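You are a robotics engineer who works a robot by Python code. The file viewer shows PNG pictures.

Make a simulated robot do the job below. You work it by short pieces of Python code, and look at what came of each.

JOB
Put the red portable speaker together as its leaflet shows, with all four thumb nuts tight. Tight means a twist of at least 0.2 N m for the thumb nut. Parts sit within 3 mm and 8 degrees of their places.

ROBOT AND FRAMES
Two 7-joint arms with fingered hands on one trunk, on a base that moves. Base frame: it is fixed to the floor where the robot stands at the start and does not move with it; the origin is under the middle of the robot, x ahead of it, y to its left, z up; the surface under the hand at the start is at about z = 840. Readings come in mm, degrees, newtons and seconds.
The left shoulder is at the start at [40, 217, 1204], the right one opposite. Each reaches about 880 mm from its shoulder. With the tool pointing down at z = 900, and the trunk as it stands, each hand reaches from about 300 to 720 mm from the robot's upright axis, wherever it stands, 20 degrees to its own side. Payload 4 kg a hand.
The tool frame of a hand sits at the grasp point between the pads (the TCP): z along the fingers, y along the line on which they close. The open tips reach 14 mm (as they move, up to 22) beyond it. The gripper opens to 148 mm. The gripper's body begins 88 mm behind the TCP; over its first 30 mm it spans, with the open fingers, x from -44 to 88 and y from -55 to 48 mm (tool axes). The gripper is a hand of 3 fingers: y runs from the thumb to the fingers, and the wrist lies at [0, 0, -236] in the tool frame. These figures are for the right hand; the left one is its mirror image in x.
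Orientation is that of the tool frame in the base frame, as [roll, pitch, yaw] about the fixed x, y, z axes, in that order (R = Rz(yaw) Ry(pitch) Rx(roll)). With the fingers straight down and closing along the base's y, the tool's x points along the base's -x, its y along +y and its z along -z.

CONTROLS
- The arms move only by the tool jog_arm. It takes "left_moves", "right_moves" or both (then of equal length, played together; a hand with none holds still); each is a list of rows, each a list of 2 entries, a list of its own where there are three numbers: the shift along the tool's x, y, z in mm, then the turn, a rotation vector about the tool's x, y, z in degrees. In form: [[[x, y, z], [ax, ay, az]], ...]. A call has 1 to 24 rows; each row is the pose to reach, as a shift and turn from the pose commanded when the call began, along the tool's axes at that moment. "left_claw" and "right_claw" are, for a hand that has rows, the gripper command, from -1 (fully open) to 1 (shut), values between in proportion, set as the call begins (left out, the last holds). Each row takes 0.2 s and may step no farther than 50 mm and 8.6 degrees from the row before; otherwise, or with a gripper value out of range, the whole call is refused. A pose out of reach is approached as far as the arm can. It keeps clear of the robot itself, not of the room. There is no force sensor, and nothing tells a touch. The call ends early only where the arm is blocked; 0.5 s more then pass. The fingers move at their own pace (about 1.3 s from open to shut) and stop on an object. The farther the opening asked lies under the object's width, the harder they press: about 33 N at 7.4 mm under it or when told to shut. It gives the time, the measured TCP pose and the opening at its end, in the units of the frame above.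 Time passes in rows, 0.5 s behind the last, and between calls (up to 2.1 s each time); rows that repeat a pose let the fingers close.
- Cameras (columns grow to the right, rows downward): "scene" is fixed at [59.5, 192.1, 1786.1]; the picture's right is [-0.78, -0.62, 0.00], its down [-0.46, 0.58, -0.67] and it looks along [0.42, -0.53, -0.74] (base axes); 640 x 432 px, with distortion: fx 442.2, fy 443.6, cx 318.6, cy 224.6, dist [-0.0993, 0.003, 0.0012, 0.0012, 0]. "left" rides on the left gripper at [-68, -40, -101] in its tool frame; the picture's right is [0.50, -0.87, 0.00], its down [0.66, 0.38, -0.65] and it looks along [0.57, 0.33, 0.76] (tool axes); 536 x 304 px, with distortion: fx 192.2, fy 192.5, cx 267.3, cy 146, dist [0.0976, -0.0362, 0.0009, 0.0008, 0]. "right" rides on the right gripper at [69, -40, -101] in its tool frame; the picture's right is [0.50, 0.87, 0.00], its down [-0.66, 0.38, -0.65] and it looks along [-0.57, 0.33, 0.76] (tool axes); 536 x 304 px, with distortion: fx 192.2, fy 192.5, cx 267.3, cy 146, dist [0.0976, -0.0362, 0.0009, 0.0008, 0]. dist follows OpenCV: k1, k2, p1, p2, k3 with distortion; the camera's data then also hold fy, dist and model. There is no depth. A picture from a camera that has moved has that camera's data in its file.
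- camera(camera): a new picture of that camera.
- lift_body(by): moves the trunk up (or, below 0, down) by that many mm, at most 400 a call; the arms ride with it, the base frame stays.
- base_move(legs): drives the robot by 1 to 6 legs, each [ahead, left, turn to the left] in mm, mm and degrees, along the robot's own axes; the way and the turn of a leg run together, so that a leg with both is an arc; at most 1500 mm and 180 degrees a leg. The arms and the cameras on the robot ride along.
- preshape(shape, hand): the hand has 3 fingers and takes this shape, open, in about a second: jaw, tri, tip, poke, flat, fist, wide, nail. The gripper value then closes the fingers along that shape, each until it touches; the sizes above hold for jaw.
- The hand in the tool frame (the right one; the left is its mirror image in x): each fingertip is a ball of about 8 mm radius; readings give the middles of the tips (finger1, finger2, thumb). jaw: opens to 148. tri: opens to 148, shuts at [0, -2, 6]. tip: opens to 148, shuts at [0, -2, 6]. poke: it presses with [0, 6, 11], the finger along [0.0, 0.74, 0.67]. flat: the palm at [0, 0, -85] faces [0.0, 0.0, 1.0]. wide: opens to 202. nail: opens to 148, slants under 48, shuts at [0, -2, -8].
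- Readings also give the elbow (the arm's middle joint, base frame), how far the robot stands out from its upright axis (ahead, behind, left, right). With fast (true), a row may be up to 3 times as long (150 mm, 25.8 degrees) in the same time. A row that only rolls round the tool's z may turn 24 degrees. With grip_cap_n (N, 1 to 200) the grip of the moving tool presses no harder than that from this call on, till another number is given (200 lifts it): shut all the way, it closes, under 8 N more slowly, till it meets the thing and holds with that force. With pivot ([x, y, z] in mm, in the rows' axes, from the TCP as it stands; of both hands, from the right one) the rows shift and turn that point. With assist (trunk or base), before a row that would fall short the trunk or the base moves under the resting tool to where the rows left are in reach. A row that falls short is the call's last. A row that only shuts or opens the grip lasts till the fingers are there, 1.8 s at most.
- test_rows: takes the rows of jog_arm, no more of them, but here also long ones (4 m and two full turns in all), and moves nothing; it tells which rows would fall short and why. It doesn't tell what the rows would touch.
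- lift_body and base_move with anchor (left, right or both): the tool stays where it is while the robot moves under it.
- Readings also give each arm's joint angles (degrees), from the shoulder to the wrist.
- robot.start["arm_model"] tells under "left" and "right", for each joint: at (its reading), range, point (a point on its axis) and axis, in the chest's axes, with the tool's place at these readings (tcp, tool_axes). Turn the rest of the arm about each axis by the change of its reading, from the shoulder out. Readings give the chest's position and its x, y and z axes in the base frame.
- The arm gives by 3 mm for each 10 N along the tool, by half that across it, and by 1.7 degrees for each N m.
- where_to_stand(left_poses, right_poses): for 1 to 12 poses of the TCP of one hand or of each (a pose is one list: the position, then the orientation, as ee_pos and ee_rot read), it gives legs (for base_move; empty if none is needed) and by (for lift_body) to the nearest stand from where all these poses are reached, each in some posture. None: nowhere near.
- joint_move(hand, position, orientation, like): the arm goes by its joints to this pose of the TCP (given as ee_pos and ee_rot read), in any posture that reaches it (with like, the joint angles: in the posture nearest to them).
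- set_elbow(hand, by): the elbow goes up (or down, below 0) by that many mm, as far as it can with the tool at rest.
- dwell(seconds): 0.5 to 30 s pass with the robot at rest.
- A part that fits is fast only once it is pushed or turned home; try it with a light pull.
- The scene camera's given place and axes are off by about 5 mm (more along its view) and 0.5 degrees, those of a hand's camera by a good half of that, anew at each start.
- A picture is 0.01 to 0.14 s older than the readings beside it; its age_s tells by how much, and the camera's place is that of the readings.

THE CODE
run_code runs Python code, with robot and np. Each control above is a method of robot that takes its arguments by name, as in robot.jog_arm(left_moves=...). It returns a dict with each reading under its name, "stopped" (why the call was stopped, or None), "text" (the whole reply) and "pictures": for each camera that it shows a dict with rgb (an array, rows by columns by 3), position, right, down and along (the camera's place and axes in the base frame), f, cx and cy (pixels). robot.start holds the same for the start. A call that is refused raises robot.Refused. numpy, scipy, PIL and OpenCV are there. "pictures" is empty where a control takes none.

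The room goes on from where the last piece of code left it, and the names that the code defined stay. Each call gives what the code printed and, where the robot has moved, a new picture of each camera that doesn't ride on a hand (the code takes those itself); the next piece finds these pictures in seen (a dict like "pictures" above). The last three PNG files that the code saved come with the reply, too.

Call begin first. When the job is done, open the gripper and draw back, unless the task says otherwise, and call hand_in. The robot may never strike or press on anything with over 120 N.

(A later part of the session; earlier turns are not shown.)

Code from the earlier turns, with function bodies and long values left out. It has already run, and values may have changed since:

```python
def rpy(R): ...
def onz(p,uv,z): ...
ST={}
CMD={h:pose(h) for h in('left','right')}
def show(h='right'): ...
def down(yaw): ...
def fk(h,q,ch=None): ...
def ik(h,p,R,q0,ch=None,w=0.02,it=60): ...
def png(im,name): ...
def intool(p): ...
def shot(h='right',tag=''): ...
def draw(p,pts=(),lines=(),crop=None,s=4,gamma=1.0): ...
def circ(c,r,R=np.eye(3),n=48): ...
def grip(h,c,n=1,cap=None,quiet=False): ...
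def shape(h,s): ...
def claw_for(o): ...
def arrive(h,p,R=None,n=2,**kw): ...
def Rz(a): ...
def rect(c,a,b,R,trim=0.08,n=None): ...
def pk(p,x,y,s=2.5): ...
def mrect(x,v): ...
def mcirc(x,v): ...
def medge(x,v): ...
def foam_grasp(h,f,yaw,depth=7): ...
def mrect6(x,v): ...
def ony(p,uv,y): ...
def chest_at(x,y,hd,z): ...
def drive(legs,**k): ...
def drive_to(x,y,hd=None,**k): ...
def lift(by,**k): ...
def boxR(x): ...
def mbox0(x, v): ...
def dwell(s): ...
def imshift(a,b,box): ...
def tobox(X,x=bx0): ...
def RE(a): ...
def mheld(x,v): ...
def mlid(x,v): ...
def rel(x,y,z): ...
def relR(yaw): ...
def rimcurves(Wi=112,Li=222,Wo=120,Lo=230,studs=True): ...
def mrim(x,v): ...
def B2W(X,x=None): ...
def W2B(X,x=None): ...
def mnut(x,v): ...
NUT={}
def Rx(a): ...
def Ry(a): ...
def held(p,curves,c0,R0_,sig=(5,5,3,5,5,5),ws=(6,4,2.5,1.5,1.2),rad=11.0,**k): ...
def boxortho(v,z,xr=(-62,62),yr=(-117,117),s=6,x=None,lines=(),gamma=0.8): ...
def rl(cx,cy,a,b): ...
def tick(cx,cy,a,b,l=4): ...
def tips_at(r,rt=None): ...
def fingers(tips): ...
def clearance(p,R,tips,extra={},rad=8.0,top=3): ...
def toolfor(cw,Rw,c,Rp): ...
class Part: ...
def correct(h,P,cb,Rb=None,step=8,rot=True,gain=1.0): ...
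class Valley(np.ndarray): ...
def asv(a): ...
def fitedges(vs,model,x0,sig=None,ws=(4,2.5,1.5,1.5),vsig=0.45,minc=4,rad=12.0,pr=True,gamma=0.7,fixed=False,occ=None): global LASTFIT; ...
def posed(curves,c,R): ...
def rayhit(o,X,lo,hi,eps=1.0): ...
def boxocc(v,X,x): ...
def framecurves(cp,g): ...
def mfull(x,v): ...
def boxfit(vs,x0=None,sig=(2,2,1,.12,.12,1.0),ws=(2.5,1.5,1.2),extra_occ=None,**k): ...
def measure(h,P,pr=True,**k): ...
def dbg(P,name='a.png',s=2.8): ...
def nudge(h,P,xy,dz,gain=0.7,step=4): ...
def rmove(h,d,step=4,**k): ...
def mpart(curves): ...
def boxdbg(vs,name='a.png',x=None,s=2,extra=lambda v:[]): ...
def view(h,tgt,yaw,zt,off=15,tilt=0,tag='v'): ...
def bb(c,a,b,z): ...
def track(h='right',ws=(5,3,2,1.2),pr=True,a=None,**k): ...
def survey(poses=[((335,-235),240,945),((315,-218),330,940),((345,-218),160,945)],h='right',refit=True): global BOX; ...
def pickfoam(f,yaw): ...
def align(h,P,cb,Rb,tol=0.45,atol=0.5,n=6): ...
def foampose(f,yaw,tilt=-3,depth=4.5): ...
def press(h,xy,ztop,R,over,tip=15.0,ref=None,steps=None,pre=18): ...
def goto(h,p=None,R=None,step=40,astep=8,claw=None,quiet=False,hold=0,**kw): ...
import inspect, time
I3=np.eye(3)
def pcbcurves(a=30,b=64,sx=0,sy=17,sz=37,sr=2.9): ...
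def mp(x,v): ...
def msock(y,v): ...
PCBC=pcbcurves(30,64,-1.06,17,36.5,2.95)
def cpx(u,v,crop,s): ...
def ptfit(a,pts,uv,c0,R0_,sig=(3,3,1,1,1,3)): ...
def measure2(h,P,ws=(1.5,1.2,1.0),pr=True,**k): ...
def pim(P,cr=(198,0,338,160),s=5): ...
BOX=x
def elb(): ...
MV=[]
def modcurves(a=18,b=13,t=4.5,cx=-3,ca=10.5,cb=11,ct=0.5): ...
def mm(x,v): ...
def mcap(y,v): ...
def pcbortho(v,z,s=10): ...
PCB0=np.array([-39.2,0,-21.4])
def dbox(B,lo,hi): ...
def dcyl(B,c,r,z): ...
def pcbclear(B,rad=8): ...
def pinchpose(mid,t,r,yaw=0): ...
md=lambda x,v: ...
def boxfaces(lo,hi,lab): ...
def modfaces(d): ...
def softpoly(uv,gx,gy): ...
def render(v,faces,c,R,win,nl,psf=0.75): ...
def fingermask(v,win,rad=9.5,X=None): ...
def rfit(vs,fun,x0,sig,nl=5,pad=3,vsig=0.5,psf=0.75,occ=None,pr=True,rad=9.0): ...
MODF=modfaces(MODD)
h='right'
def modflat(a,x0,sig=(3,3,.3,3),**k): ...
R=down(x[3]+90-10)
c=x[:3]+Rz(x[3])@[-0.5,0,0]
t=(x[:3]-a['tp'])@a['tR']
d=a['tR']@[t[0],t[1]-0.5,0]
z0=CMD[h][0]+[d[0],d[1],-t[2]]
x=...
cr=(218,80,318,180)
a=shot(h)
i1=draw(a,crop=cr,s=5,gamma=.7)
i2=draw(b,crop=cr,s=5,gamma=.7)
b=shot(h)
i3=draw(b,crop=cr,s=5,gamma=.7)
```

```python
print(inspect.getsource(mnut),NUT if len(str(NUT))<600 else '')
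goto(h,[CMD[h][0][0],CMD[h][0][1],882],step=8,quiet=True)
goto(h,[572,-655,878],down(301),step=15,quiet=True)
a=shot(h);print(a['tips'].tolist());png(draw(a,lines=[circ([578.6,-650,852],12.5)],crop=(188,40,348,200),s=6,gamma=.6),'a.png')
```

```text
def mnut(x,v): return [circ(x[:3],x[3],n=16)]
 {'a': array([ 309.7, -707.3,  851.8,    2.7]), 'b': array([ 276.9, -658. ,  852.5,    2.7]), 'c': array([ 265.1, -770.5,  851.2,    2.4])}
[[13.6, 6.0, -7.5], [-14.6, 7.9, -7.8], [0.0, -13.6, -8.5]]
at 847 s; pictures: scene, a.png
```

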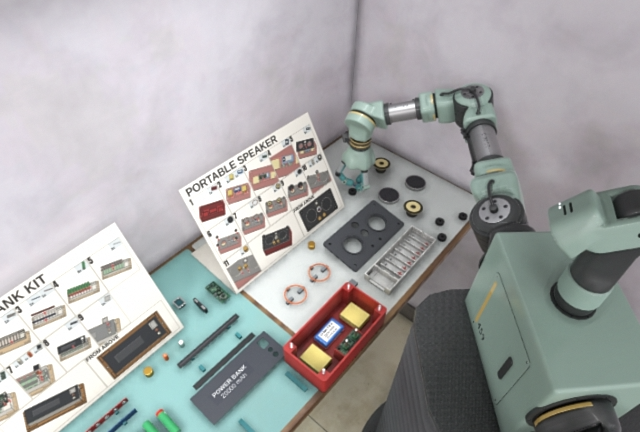

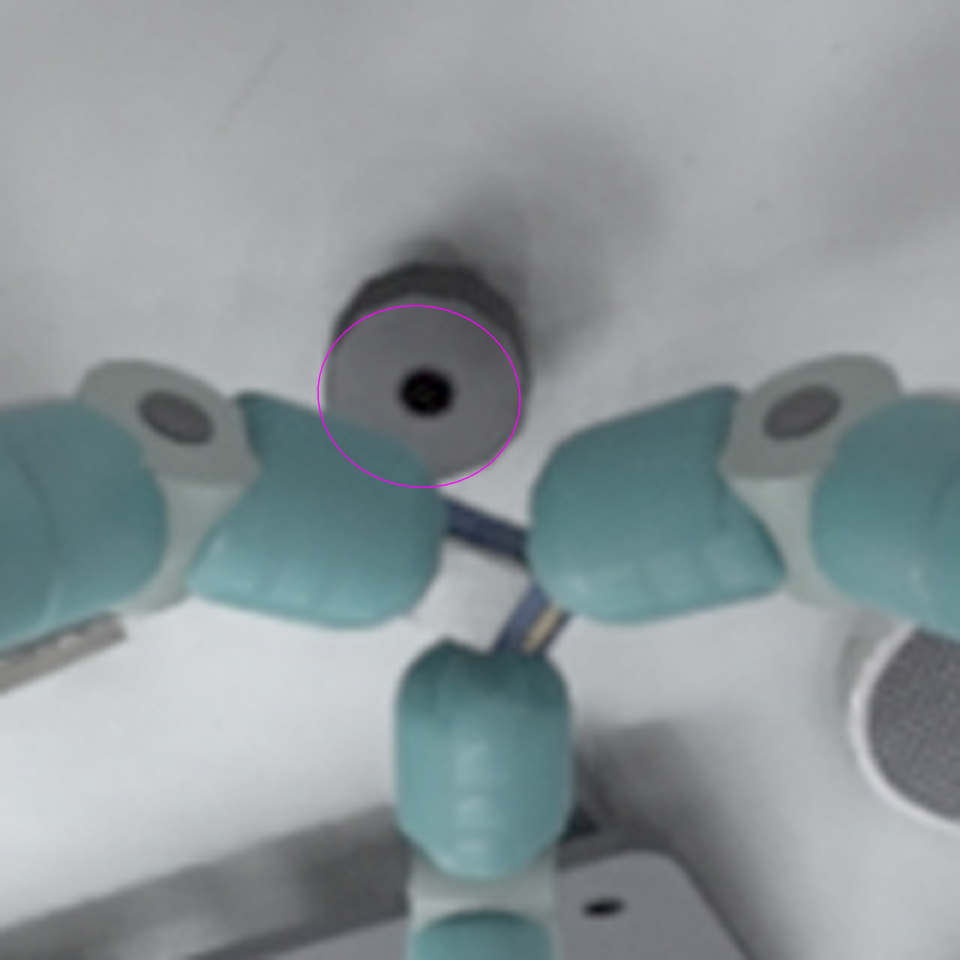

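```python
cr=(188,40,348,200)
n0=onz(a,cpx(427,393,cr,6),852);print(n0)
xn,_=fitedges([a,MV[0],MV[1],MV[2]],lambda x,v:[circ(x[:3],x[3],n=16)],[*n0,2.8],sig=(2,2,3,.5),ws=(2.5,1.5,1.2))
pt=intool(a)
R0m=a['tR'].T@Rz(301-82)
y,im=rfit([pt],lambda y:(MODF,y[:3],RE(y[3:6])@R0m),[0,0.5,0,0,0,0],sig=(1.5,1.5,1,5,5,8),rad=8,pad=2);png(im,'b.png')
cw=a['tp']+a['tR']@y[:3];Rw=a['tR']@RE(y[3:6])@R0m;print(cw,rpy(Rw))
```

```text
[ 579.1 -651.5  852. ]
fit [ 579.36 -651.37  853.34    3.01] sd [0.27 0.42 0.62 0.05] n 65 med px 0.25
rfit [ 1.29  0.26 -3.31  1.61  3.77  3.81] sd [0.14 0.13 0.24 0.49 0.58 0.4 ] rms 14.5
[ 571.6 -656.3  881.6] [   4.     1.1 -144.7]
at 847 s; pictures: b.png
```

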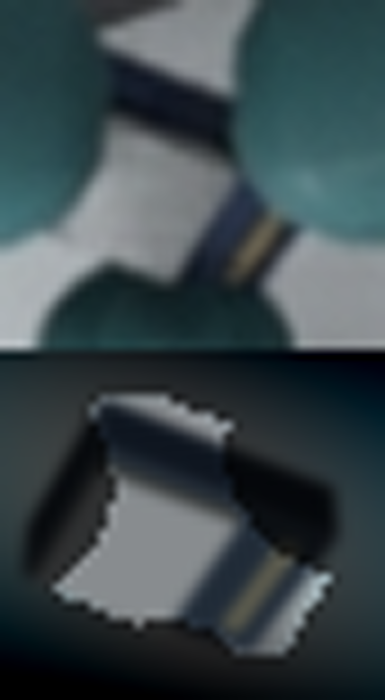

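```python
tg=np.array([573.9,-655.0]);d=tg-a['tp'][:2];z0=CMD[h][0]+[d[0],d[1],0]
ims=[]
for z in (860,855,853,851.5):
    goto(h,[z0[0],z0[1],z],step=6,quiet=True);a=shot(h);print(z,a['tp'],a['tp']-CMD[h][0]);ims.append(draw(a,crop=(218,80,318,180),s=4,gamma=.7))
png(np.hstack(ims),'a.png')
```

```text
860 [ 573.8 -653.1  859.1] [-0.9  1.9 -0.9]
855 [ 573.3 -654.4  855.2] [-1.4  0.5  0.2]
853 [ 574.1 -654.4  853.3] [-0.6  0.5  0.3]
851.5 [ 574.1 -654.4  853.1] [-0.6  0.6  1.6]
at 850 s; pictures: scene, a.png
```

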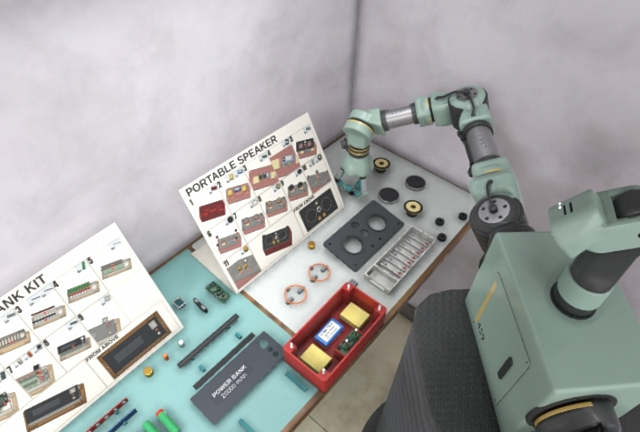

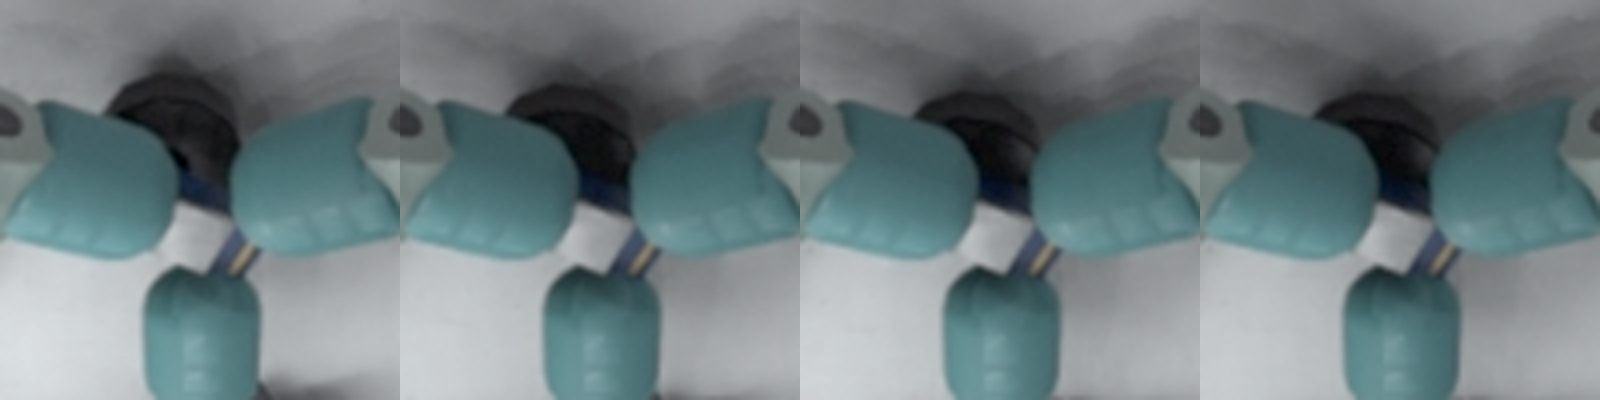

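```python
goto(h,CMD[h][0]+[0,0,2.2],step=3,quiet=True);grip(h,0.66,n=3)
a=shot(h);i1=draw(a,crop=(218,80,318,180),s=7,gamma=.7)
goto(h,CMD[h][0]+[0,0,24],step=6,quiet=True)
a=shot(h);x,im=modflat(a,[573.7,-654.6,852.3,215],sig=(3,3,.3,8));png(np.hstack([i1,draw(a,crop=(218,60,318,160),s=7,gamma=.7),im]),'a.png')
```

```text
right nail claw 0.66 open 24.8 [[17.5, 10.5, -7.8], [-17.6, 10.4, -8.0], [0.1, -20.6, -8.7]]
rfit [ 570.66 -654.17  852.51  214.55] sd [0.09 0.05 0.15 0.2 ] rms 13.7
at 853 s; pictures: scene, a.png
```

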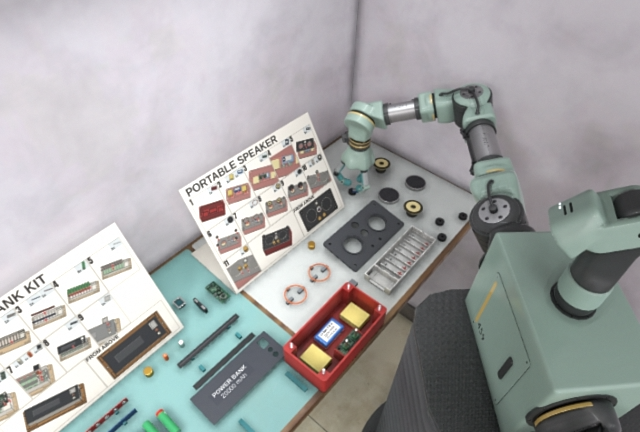

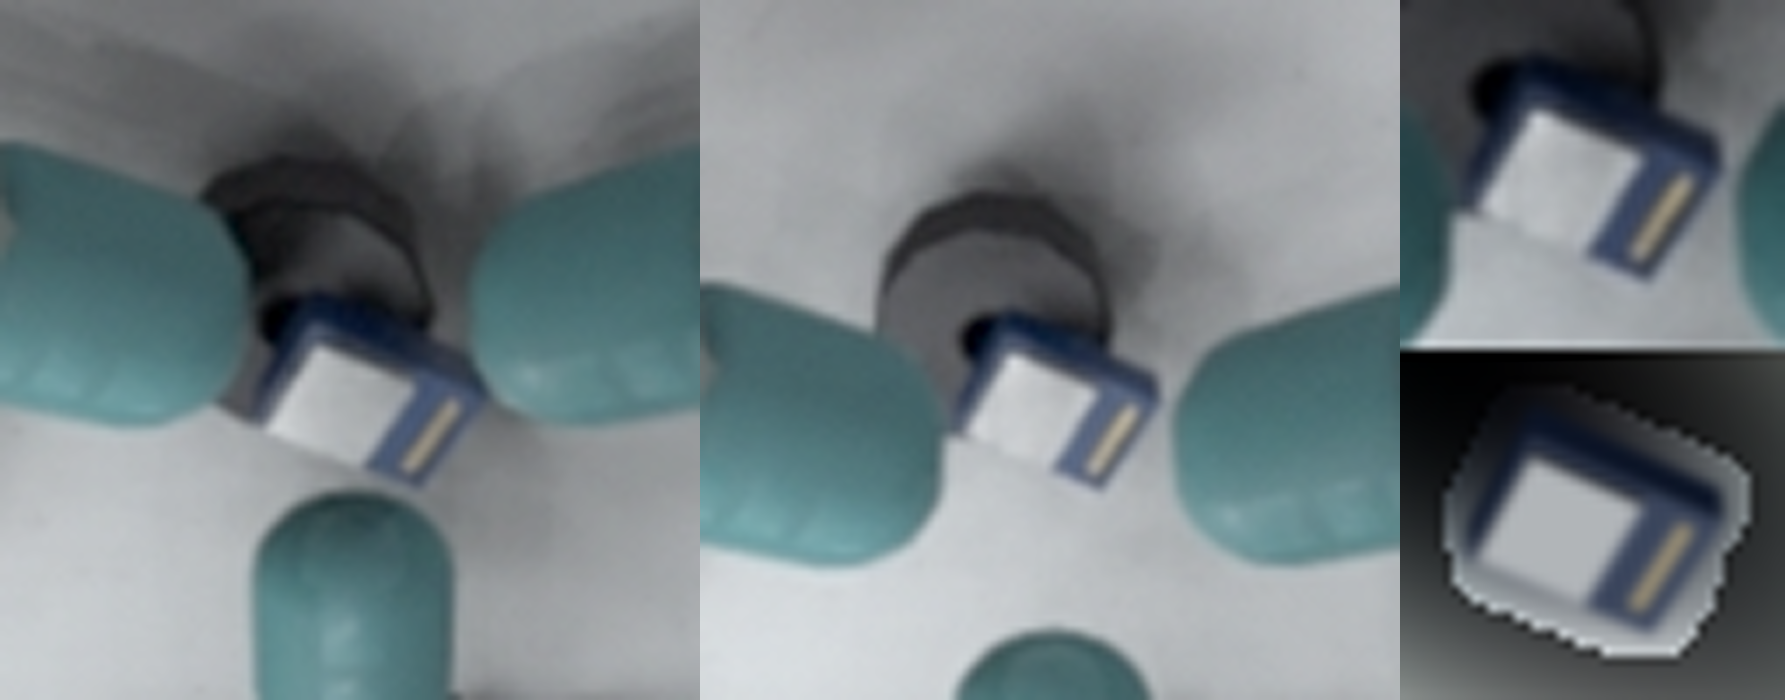

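```python
xM=x.copy()
goto(h,CMD[h][0]+[-10,-10,35],step=15,quiet=True);shape(h,'jaw');grip(h,claw_for(30),n=3,cap=6)
TT=40
def mid_of(x,dx,dz): return x[:3]+Rz(x[3])@[dx,0,dz]
p,R=pinchpose(mid_of(x,14,35),TT,16.7,x[3])
q,e=ik(h,p,R,ST['right_joint angles']);print(q.round(0),e,fk(h,q)[2][3].round(0))
goto(h,p,R,step=15,astep=5);print(elb())
a1=shot(h,'mod')
p,R=pinchpose(mid_of(x,12,14),TT,16.7,x[3]);a=arrive(h,p,R,n=1,step=8)
x,im=modflat(a,xM,sig=(2,2,.5,3))
png(np.hstack([draw(a1,crop=(188,40,348,200),s=5,gamma=.7),draw(a,crop=(188,40,348,200),s=5,gamma=.7)]),'a.png')
```

```text
right jaw claw 0.595 open 29.4 [[19.6, 10.6, 5.4], [-18.9, 10.9, 5.6], [0.6, -22.8, 5.8]]
[  87.  125. -105.  109.  -92.   38.  -28.] 0.006894589902321373 [ 184. -827. 1166.]
t=860.4 right pos [ 560.2 -661.5  898.3] rot [-140.1   -0.2  -55.4] open 29.4 q [  89.  126. -106.  109.  -94.   40.  -28.] elb [ 179. -826. 1162.] stopped None
61
arrive right [ 562.9 -659.8  875.9] err [ 0.  -0.3 -0.5] [ 0.1 -0.3  0. ] q [  91.  124. -111.  108.  -93.   37.  -28.]
rfit [ 571.36 -652.68  850.27  214.43] sd [0.01 0.1  0.14 0.15] rms 13.9
at 862 s; pictures: scene, a.png
```

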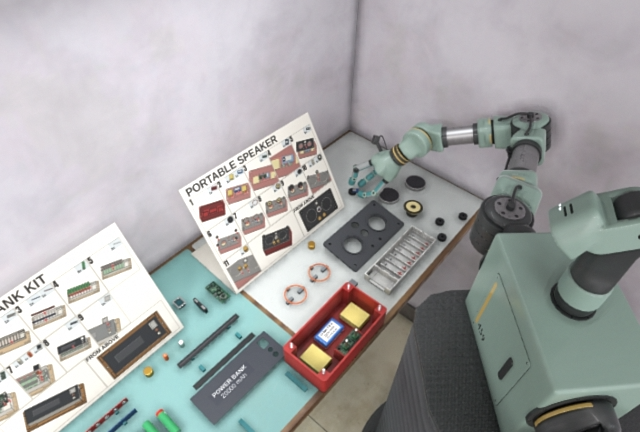

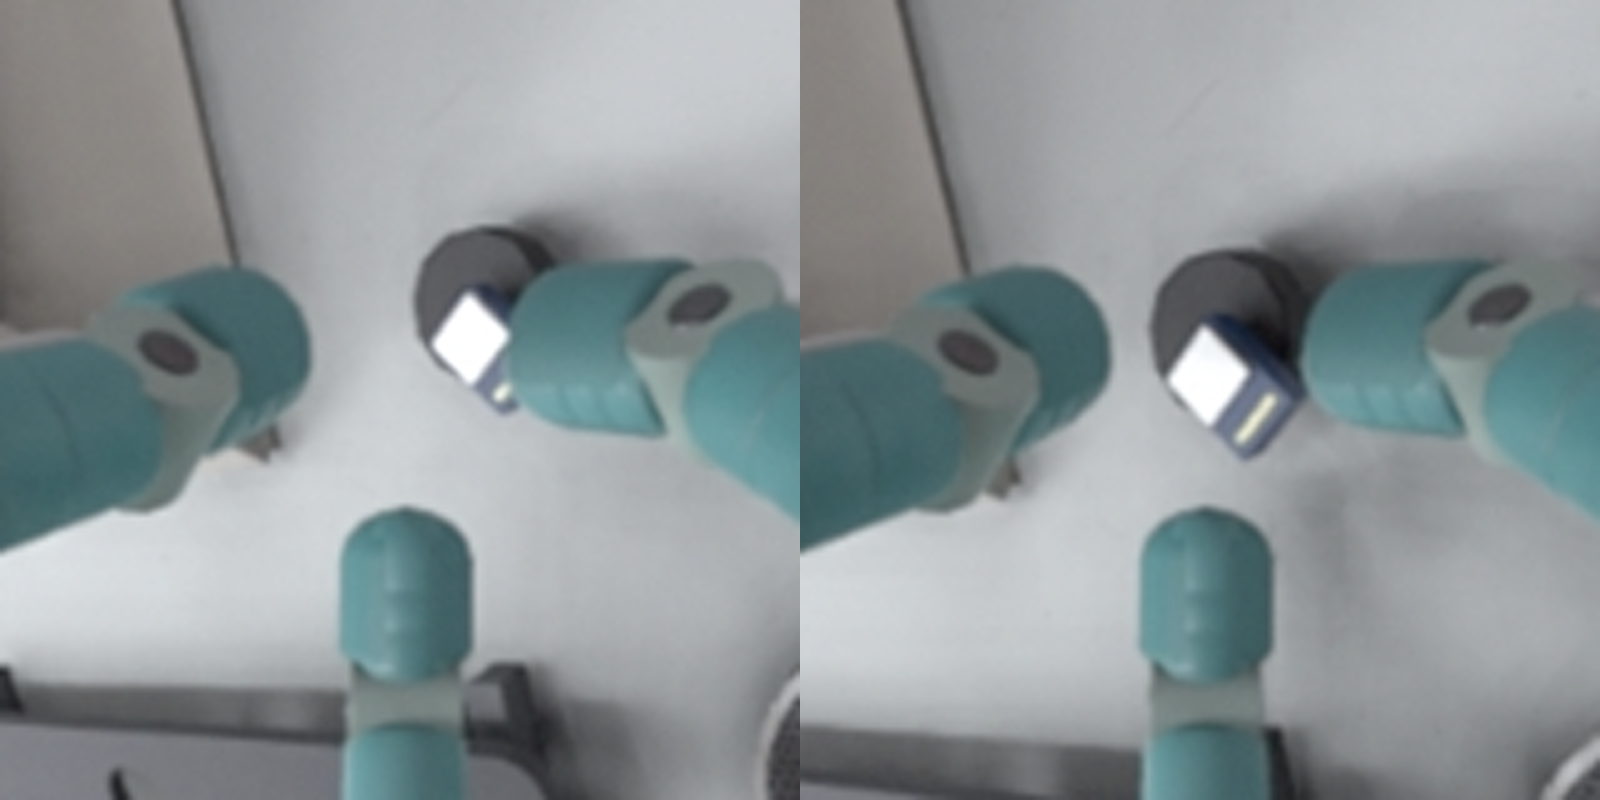

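```python
goto(h,CMD[h][0]+[0,0,20],step=10,quiet=True)
keep=CMD[h]
bx,by,b_=ST['robot x, y, heading'];d=Rz(-b_)@np.array([3,60,0]);drive([[d[0],d[1],0]],anchor='right');show(h);print(elb(),CMD[h][0]-keep[0])
```

```text
base [-41.5, -265.1, 39.6] stands [487.0, 276.0, 572.0, 780.0] None []
t=865.6 right pos [ 563.9 -661.2  896.8] rot [-139.7   -0.1  -55.3] open 29.4 q [  91.  128. -105.   99.  -82.   47.  -49.] elb [ 168. -772. 1150.] stopped None
114 [ 1.  -1.7  0.3]
at 866 s; pictures: scene
```

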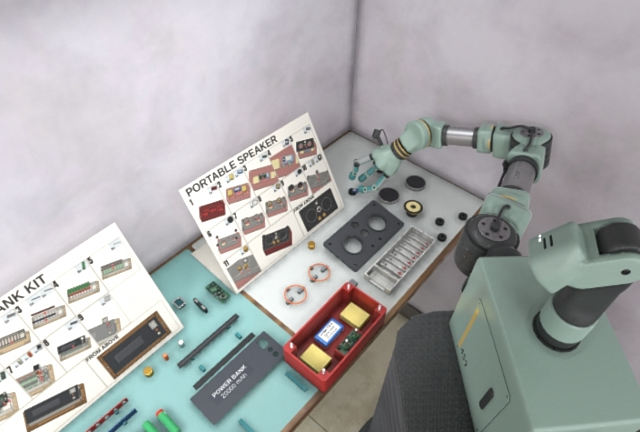

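```python
def nutface(c,r=12.3,lab=5): 
    t=np.linspace(0,2*np.pi,13)[:-1];return [(np.array(c)+np.c_[r*np.cos(t),r*np.sin(t),0*t],np.array([0,0,1.]),lab)]
def modnut(a,x0,nut,sig=(2,2,.05,3,1.5,1.5),**k):
    def fun(y):
        R=Rz(y[3]);return nutface((np.array([y[4],y[5],y[2]])-y[:3])@R)+MODF,y[:3],R
    return rfit([a],fun,[*x0[:4],*nut[:2]],sig=sig,nl=6,pad=2,**k)
def inpinch(a,x,r=16.7):
    m=a['tp']+a['tR']@[0,r/2,6];return (m-x[:3])@Rz(x[3])
p,R=pinchpose(mid_of(xM,10,12),TT,16.7,xM[3]);a=arrive(h,p,R,n=1,step=8)
y,im=modnut(a,xM,xn);print(inpinch(a,y),rpy(Rz(-y[3])@a['tR']@(Ry(TT)@down(90)).T))
png(np.hstack([draw(a,crop=(198,50,338,190),s=5,gamma=.7),im]),'a.png')
```

```text
arrive right [ 565.3 -657.   874.7] err [0.8 1.4 0.3] [-0.2  0.2  0.1] q [  92.  127. -109.   98.  -81.   44.  -48.]
rfit [ 571.8  -653.49  852.43  214.13  580.33 -650.01] sd [0.01 0.03 0.05 0.13 0.04 0.05] rms 13.8
[ 9.9 -0.7 12.4] [ 0.  -0.2  0.6]
at 867 s; pictures: scene, a.png
```

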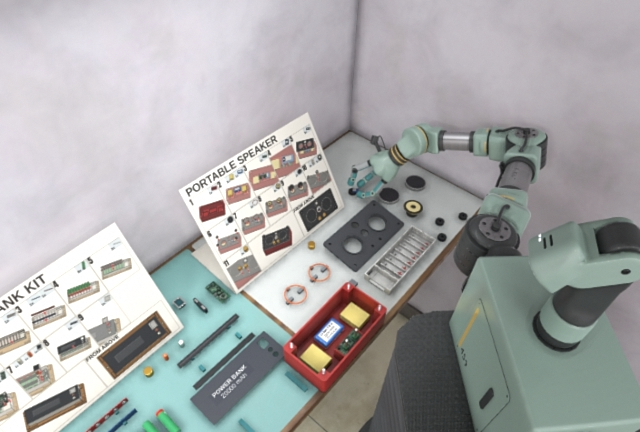

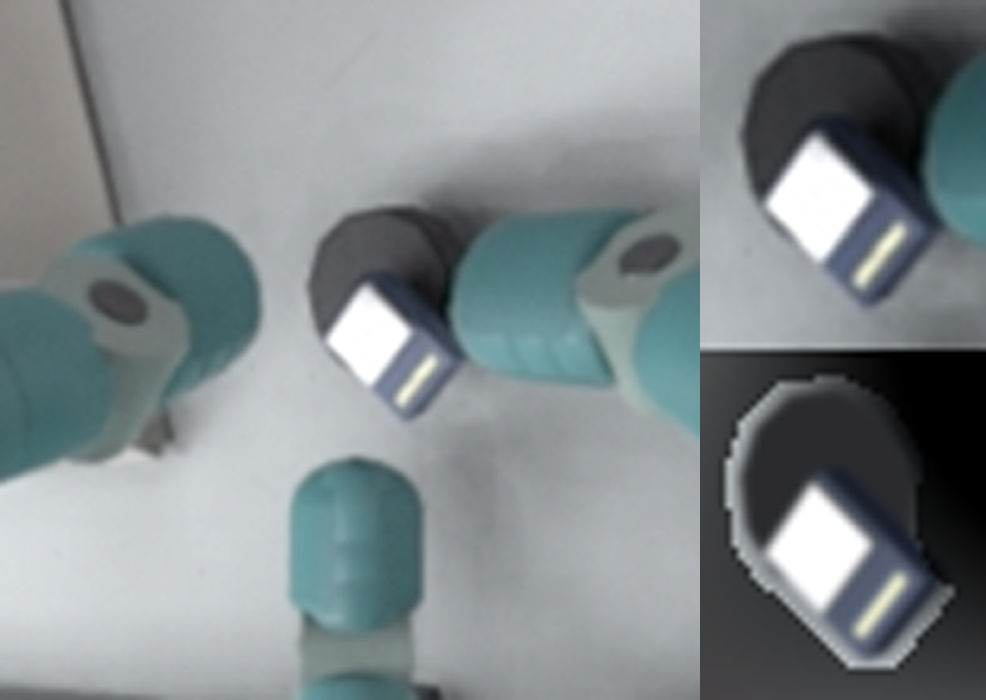

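```python
want=np.array([7.3,0,3.6])
for i in range(3):
    e=want-inpinch(a,y)
    if i and np.abs(e).max()<0.5: break
    goto(h,CMD[h][0]+Rz(y[3])@e*(1 if i==0 else 0.7),step=4,quiet=True);a=shot(h);y,im=modnut(a,[*y[:2],852.5,y[3]],y[4:6],pr=False);print(inpinch(a,y),y,a['tp']-CMD[h][0])
png(np.hstack([draw(a,crop=(198,50,338,190),s=5,gamma=.7),im]),'a.png')
```

```text
[8.  1.2 2.8] [ 572.1 -654.5  852.4  214.9  580.5 -651.1] [ 1.2 -1.1 -0.6]
[7.3 0.4 5. ] [ 571.7 -653.6  852.5  214.5  580.3 -650. ] [ 1.  -0.   1.1]
[ 7.1 -0.5  3.2] [ 571.1 -654.7  852.4  214.5  579.6 -651.2] [ 0.4 -0.5  0.2]
at 869 s; pictures: scene, a.png
```

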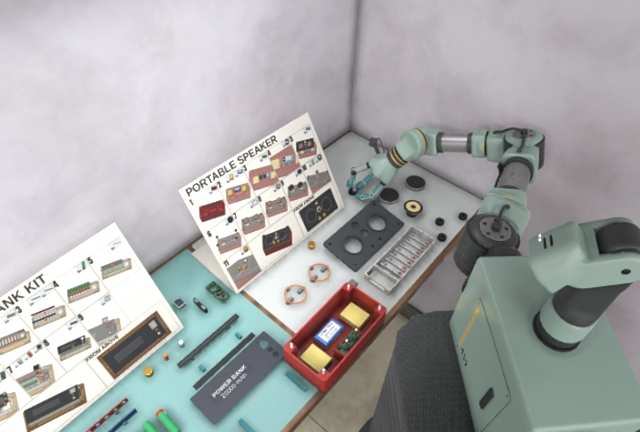

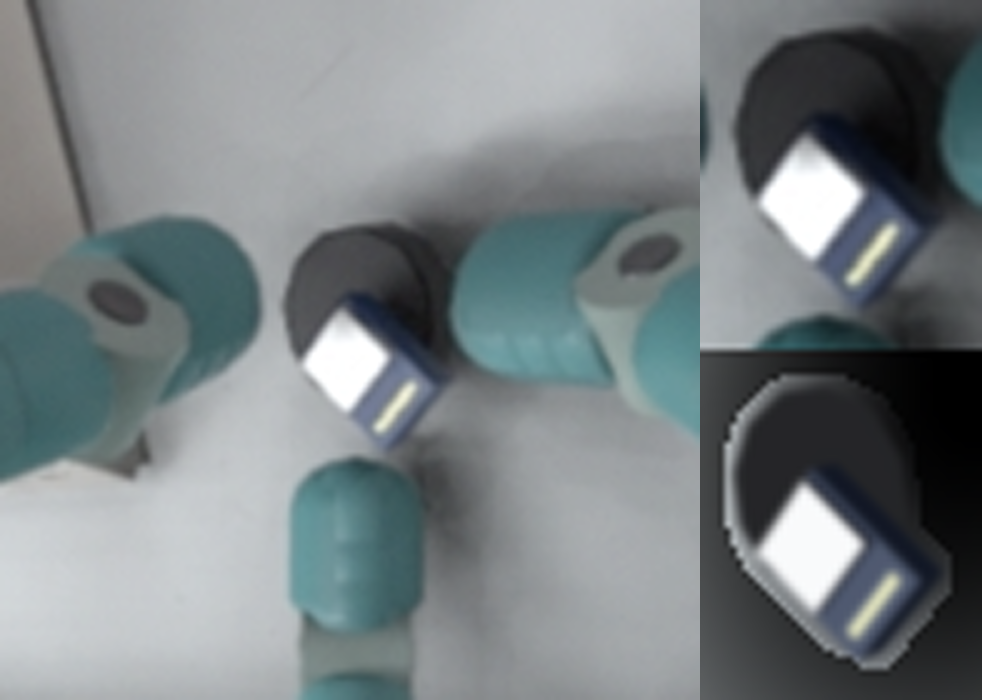

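```python
cr=(228,80,308,160);ims=[]
for o in (20,14):
    grip(h,claw_for(o),n=4,cap=6);a=shot(h,'pinch');ims.append(draw(a,crop=cr,s=7,gamma=.7))
    y2,im=modnut(a,[*y[:2],852.5,y[3]],y[4:6],rad=8);print(inpinch(a,y2))
png(np.hstack(ims),'a.png')
```

```text
right jaw claw 0.73 open 19.8 [[14.6, 8.6, 5.6], [-14.6, 9.0, 5.4], [0.0, -17.6, 6.0]]
rfit [ 570.96 -654.46  852.41  214.28  579.63 -650.82] sd [0.02 0.04 0.05 0.19 0.04 0.06] rms 21.1
[ 6.8 -0.3  3.2]
right jaw claw 0.811 open 15.7 [[12.4, 4.8, 3.9], [-12.9, 4.8, 3.9], [0.5, -9.8, 2.5]]
rfit [ 571.46 -654.72  852.51  209.95  580.43 -651.61] sd [0.04 0.06 0.05 0.44 0.04 0.07] rms 18.7
[ 7.1 -0.2  3.1]
at 872 s; pictures: scene, a.png
```

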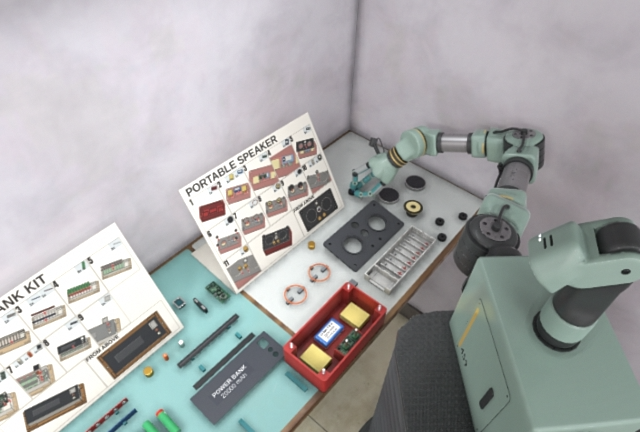

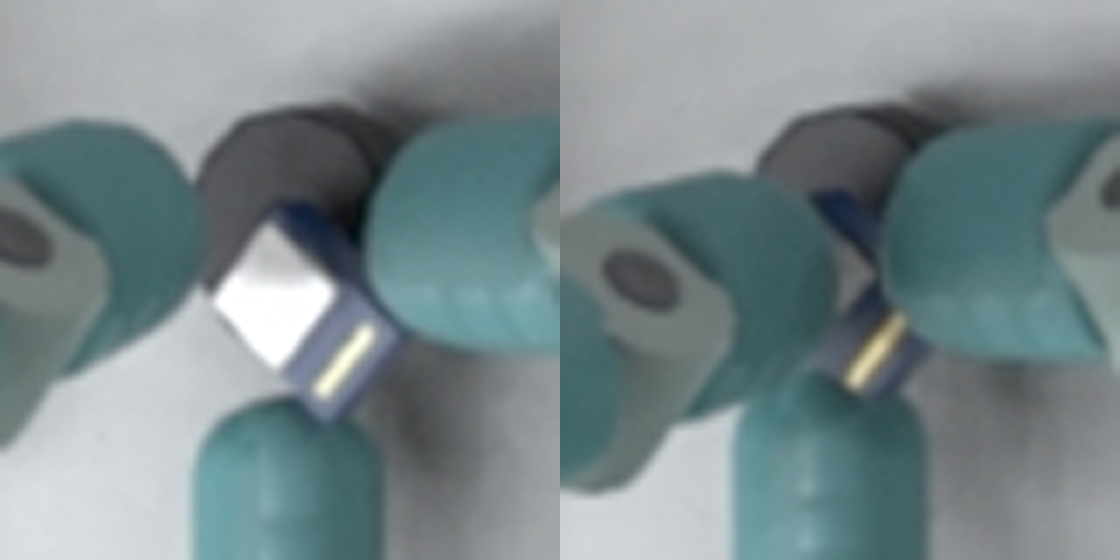

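```python
ims=[]
grip(h,claw_for(23),n=4);a=shot(h,'pinch');ims.append(draw(a,crop=cr,s=7,gamma=.7))
y2,im=modnut(a,[*y[:2],852.5,y[3]],y[4:6],rad=8);print(inpinch(a,y2),'off nut',(y2[:3]-np.r_[y2[4:6],y2[2]])@Rz(y2[3]))
png(np.hstack(ims),'a.png')
```

```text
right jaw claw 0.689 open 23.1 [[16.8, 9.6, 6.3], [-17.4, 9.0, 5.5], [0.4, -19.2, 5.6]]
rfit [ 571.26 -654.23  852.46  214.87  579.73 -650.27] sd [0.01 0.04 0.05 0.15 0.04 0.05] rms 21.5
[ 7.2 -0.3  3.1] off nut [ 9.2 -1.6  0. ]
at 873 s; pictures: scene, a.png
```

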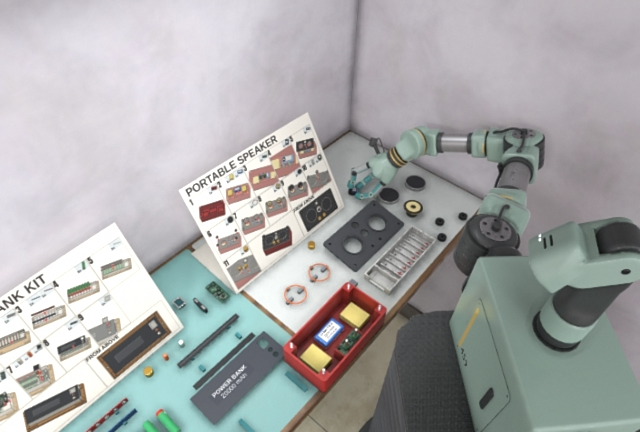

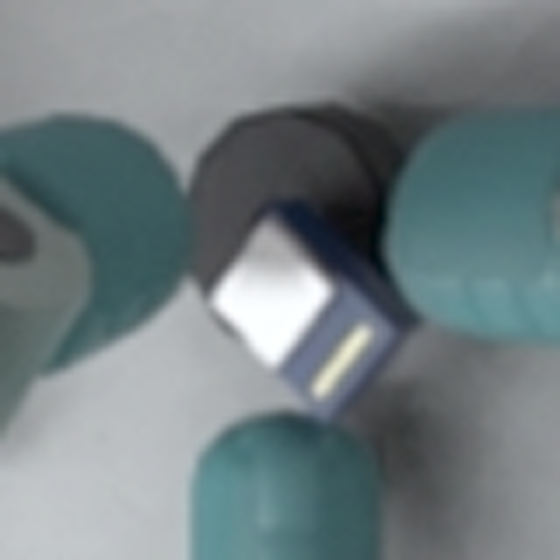

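```python
ims=[]
grip(h,claw_for(15.5),n=4,cap=2);a=shot(h,'pinch');ims.append(draw(a,crop=cr,s=6,gamma=.7))
dwell(1.5);a=shot(h,'pinch');ims.append(draw(a,crop=cr,s=6,gamma=.7));print(a['tips'].tolist(),a['opening'])
png(np.hstack(ims),'a.png')
```

```text
right jaw claw 0.791 open 17.6 [[12.2, 6.9, 4.7], [-14.1, 8.2, 5.0], [-0.4, -14.8, 4.9]]
[[12.2, 6.9, 4.7], [-14.1, 8.2, 5.0], [-0.4, -14.8, 4.9]] 17.6
at 876 s; pictures: scene, a.png
```

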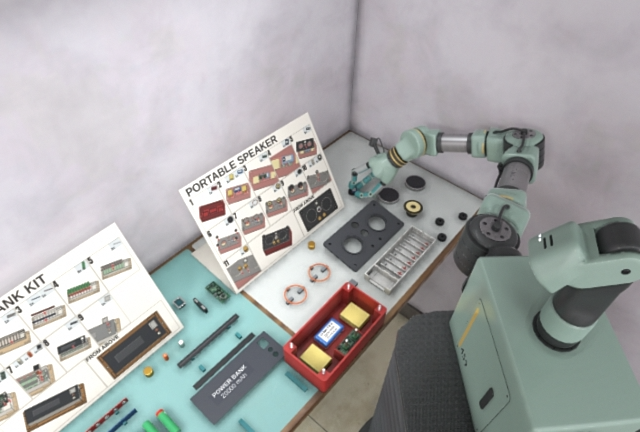

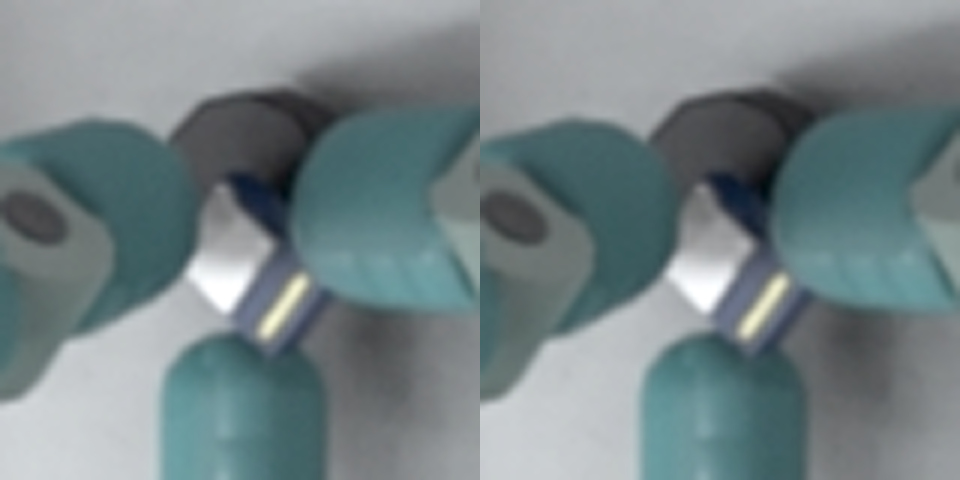

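```python
ims=[draw(a,crop=cr,s=5,gamma=.7)];A0=a
goto(h,CMD[h][0]+[0,0,5],step=2,quiet=True);a=shot(h,'pinch');ims.append(draw(a,crop=cr,s=5,gamma=.7));print(a['tips'].tolist(),a['opening'])
for k in range(2):
    dwell(5);a=shot(h,'pinch');ims.append(draw(a,crop=cr,s=5,gamma=.7));print(a['tips'].tolist(),a['opening'])
png(np.hstack(ims),'a.png')
```

```text
[[12.2, 6.9, 4.7], [-14.1, 8.2, 5.0], [-0.4, -14.8, 4.9]] 17.5
[[12.2, 6.9, 4.7], [-14.1, 8.2, 5.0], [-0.4, -14.8, 4.9]] 17.5
[[12.2, 6.9, 4.7], [-14.1, 8.2, 5.0], [-0.4, -14.8, 4.9]] 17.5
at 887 s; pictures: scene, a.png
```

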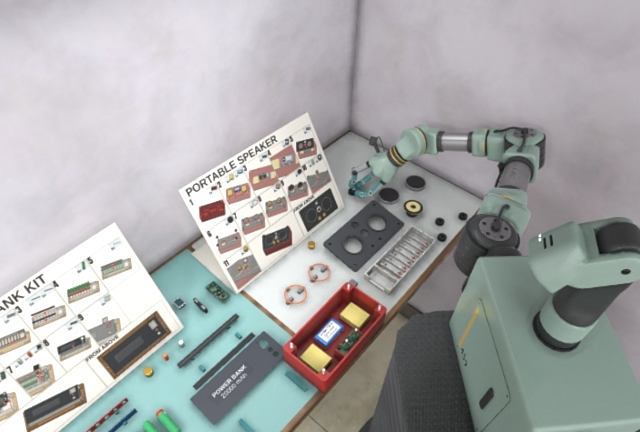

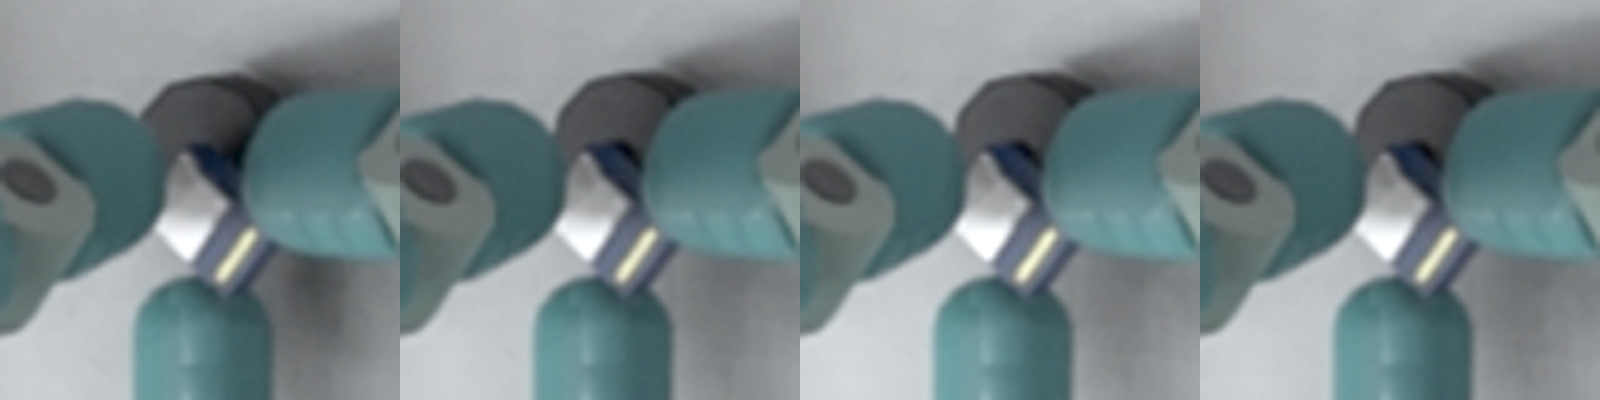

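```python
Rp0=(Ry(TT)@down(90)).T   # module axes in the tool, before the squeeze
cp0=np.array([0,8.35,6])-Rp0@[7.1,-0.3,3.15]
def modheld(a,c0,R0_,sig=(1,1,1,4,4,4),**k):
    y,im=rfit([intool(a)],lambda y:(MODF,y[:3],RE(y[3:6])@R0_),[*c0,0,0,0],sig=sig,rad=8,pad=1,**k);return y[:3],RE(y[3:6])@R0_,im
goto(h,CMD[h][0]+[0,0,40],step=8,quiet=True);a=shot(h,'pinch')
cH,RH,im=modheld(a,cp0+[-1,-.6,-.8],Rp0);print('shift in module axes',(cH-cp0)@Rp0,'rot',rpy(Rp0.T@RH));png(np.hstack([draw(a,crop=cr,s=8,gamma=.7)[:,:,:],im[:640]]),'a.png')
way=[(np.array([545,-655,945]),214),(np.array([470,-560,965]),255),(np.array([400,-400,975]),305),(np.array([350,-270,975]),345),(B2W([0,0,55]),357.8)]
q=np.array(ST['right_joint angles'])
for m,yw in way:
    p,R=pinchpose(m,TT,16.7,yw);q,e=ik(h,p,R,q);E=fk(h,q)[2];print(q.round(0),round(e,2),'elbow',E[3].round(0),'wrist',E[5].round(0))
p,R=pinchpose(B2W(PCB0+[11,0,11]),TT,16.7,357.8);q,e=ik(h,p,R,q);print(q.round(0),e)
```

```text
rfit [-3.81  5.86 19.21  1.86  5.35 -4.28] sd [0.1  0.08 0.15 0.49 0.46 0.27] rms 37.0
shift in module axes [-3.3 -4.1 -5.4] rot [6.9 2.1 0.1]
[ 83. 131. -94. 105. -82.  51. -44.] 0.03 elbow [ 148. -771. 1182.] wrist [ 421. -738. 1136.]
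[ 83. 129. -89. 109. -72.  75. -87.] 0.01 elbow [ 161. -769. 1184.] wrist [ 431. -704. 1156.]
[  78.  107.  -80.  120.  -75.   90. -104.] 0.0 elbow [ 297. -728. 1179.] wrist [ 485. -522. 1166.]
[  78.   73.  -74.  120.  -85.  106. -111.] 0.08 elbow [ 445. -582. 1138.] wrist [ 494. -309. 1166.]
[  78.   60.  -76.  117.  -89.  108. -114.] 0.06 elbow [ 475. -507. 1122.] wrist [ 475. -229. 1148.]
[  70.   59.  -79.  121.  -93.   98. -110.] 0.10528757207698684
at 889 s; pictures: scene, a.png
```

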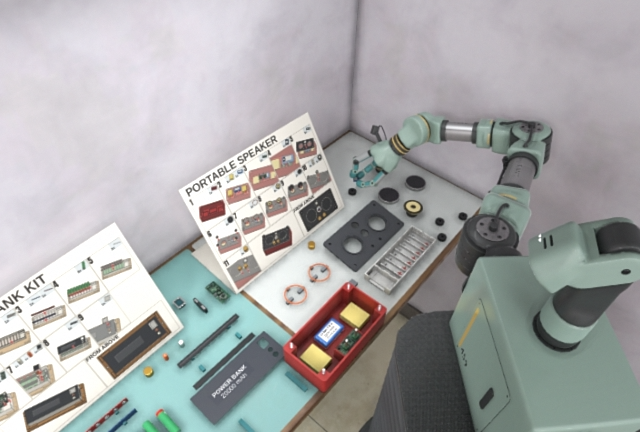

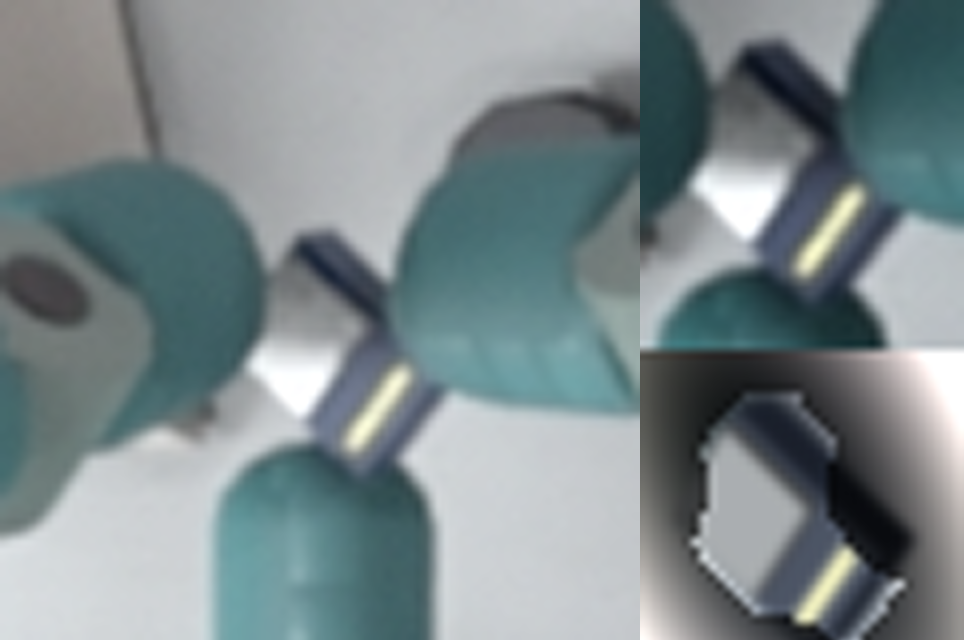

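```python
ims=[draw(a,crop=cr,s=4,gamma=.7)]
for m,yw in way:
    p,R=pinchpose(m,TT,16.7,yw);goto(h,p,R,step=12,astep=4,quiet=True);a=shot(h,'pinch');ims.append(draw(a,crop=cr,s=4,gamma=.7))
    print(a['opening'],np.array(ST['right_joint angles']).round(0),elb())
    if a['opening']<16.5: break
png(np.hstack(ims),'a.png');png(draw(a,s=2.5,gamma=.7),'b.png')
```

```text
17.5 [ 82. 131. -93. 105. -81.  51. -44.] 115
17.5 [ 81. 130. -89. 110. -71.  74. -87.] 115
17.5 [  78.  107.  -80.  121.  -75.   90. -104.] 163
17.5 [  81.   74.  -77.  121.  -84.  104. -110.] 318
17.5 [  80.   60.  -79.  118.  -87.  106. -113.] 395
at 901 s; pictures: scene, a.png, b.png
```

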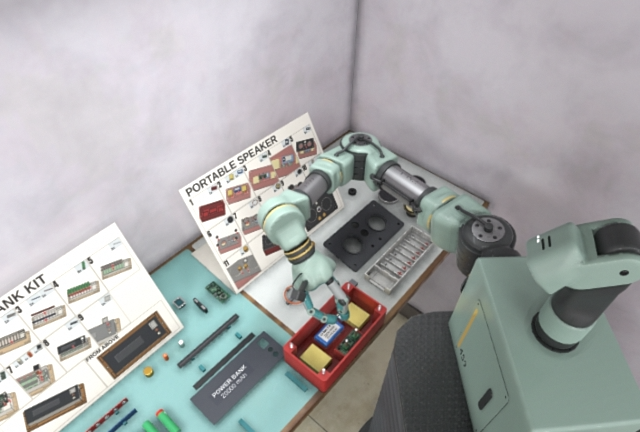

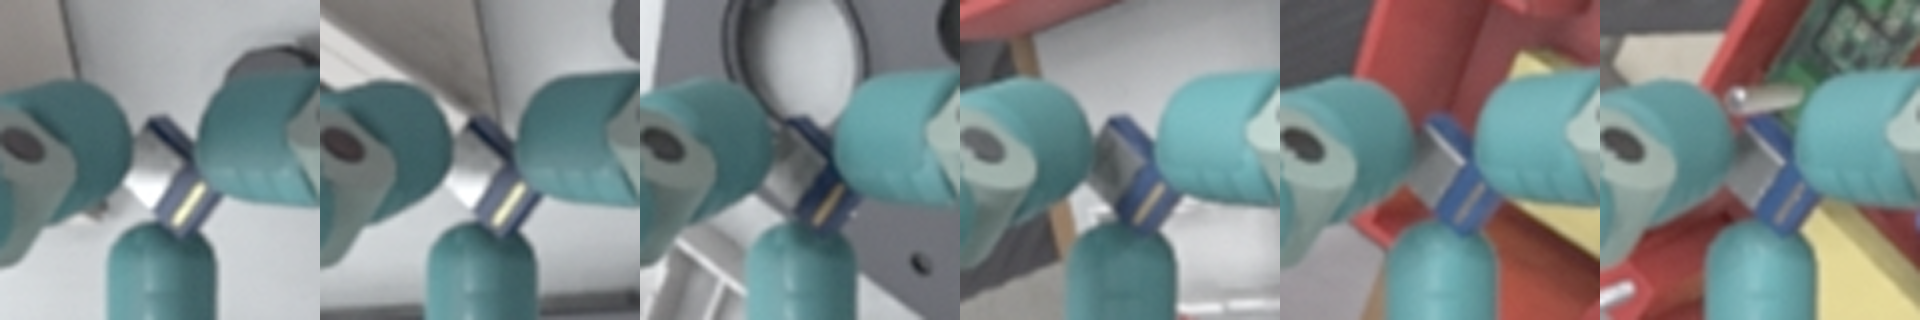

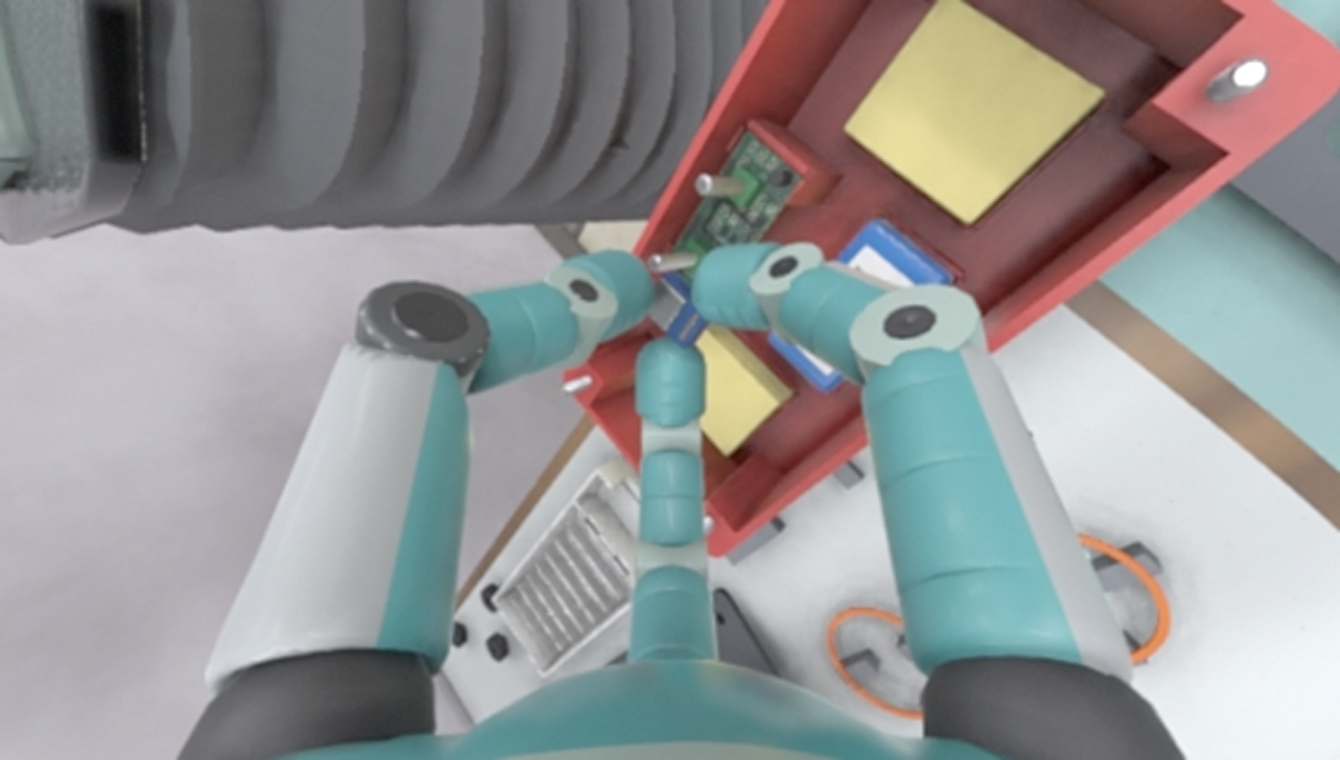

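```python
SOCK=[asv(k) for k in rect([2,0,1.84],19.4,14.9,I3,n=10,trim=.15)]
PCBB=posed(PCBC,PCB0,I3)
def boxfit2(a,x0=None,sig=(2,2,1,.3,.3,1.0),ws=(2.5,1.5,1.2),pr=False):
    x0=BOX if x0 is None else x0;dims=BOX[6:10]
    m=lambda x,v: mfull(np.r_[x,dims],v)+posed(PCBB,x[:3],RE(x[3:6]))
    x,vv=fitedges([a],m,x0[:6],sig=sig,ws=ws,minc=3,occ=boxocc,pr=pr);return np.r_[x,dims]
xq=boxfit2(a,sig=(6,6,1,.2,.2,2),ws=(8,5,3,2,1.5,1.2),pr=True);print(xq[:6]-BOX[:6]);BOX[[0,1,5]]=xq[[0,1,5]];BOX[2:5]=[901.8,0,0]
def relpinch(a,xq):
    m=W2B(a['tp']+a['tR']@[0,8.35,6],xq)-PCB0;Rr=RE(xq[3:6]).T@a['tR'];return m,rpy(Rr@(Ry(TT)@down(90)).T)
def pmeas(tag='ins'):
    global xq,a
    a=shot(h,tag);xq=boxfit2(a);m,r=relpinch(a,xq);print('pinch in pcb',np.array2string(m,precision=2),'rot',r,'lag',a['tp']-CMD[h][0],'box d',xq[:3]-BOX[:3],'open',a['opening']);return m,r
p,R=pinchpose(B2W(PCB0+[18,0,30]),TT,16.7,BOX[5]);goto(h,p,R,step=10,quiet=True);m,r=pmeas()
png(draw(a,lines=mfull(xq,a)+posed(PCBB,xq[:3],RE(xq[3:6])),crop=(168,0,428,200),s=5,gamma=.7),'a.png')
```

```text
fit [ 325.83 -223.51  901.14   -0.14    0.27   -2.29] sd [0.05 0.09 0.12 0.08 0.15 0.03] n 179 med px 0.18
[ 0.4 -0.6 -1.1 -0.3 -0.1 -0.2]
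pinch in pcb [20.69 -0.71 30.15] rot [-0.5  0.1 -0.1] lag [2.8 0.2 0.4] box d [0.1 0.9 0.2] open 17.5
at 903 s; pictures: scene, a.png
```

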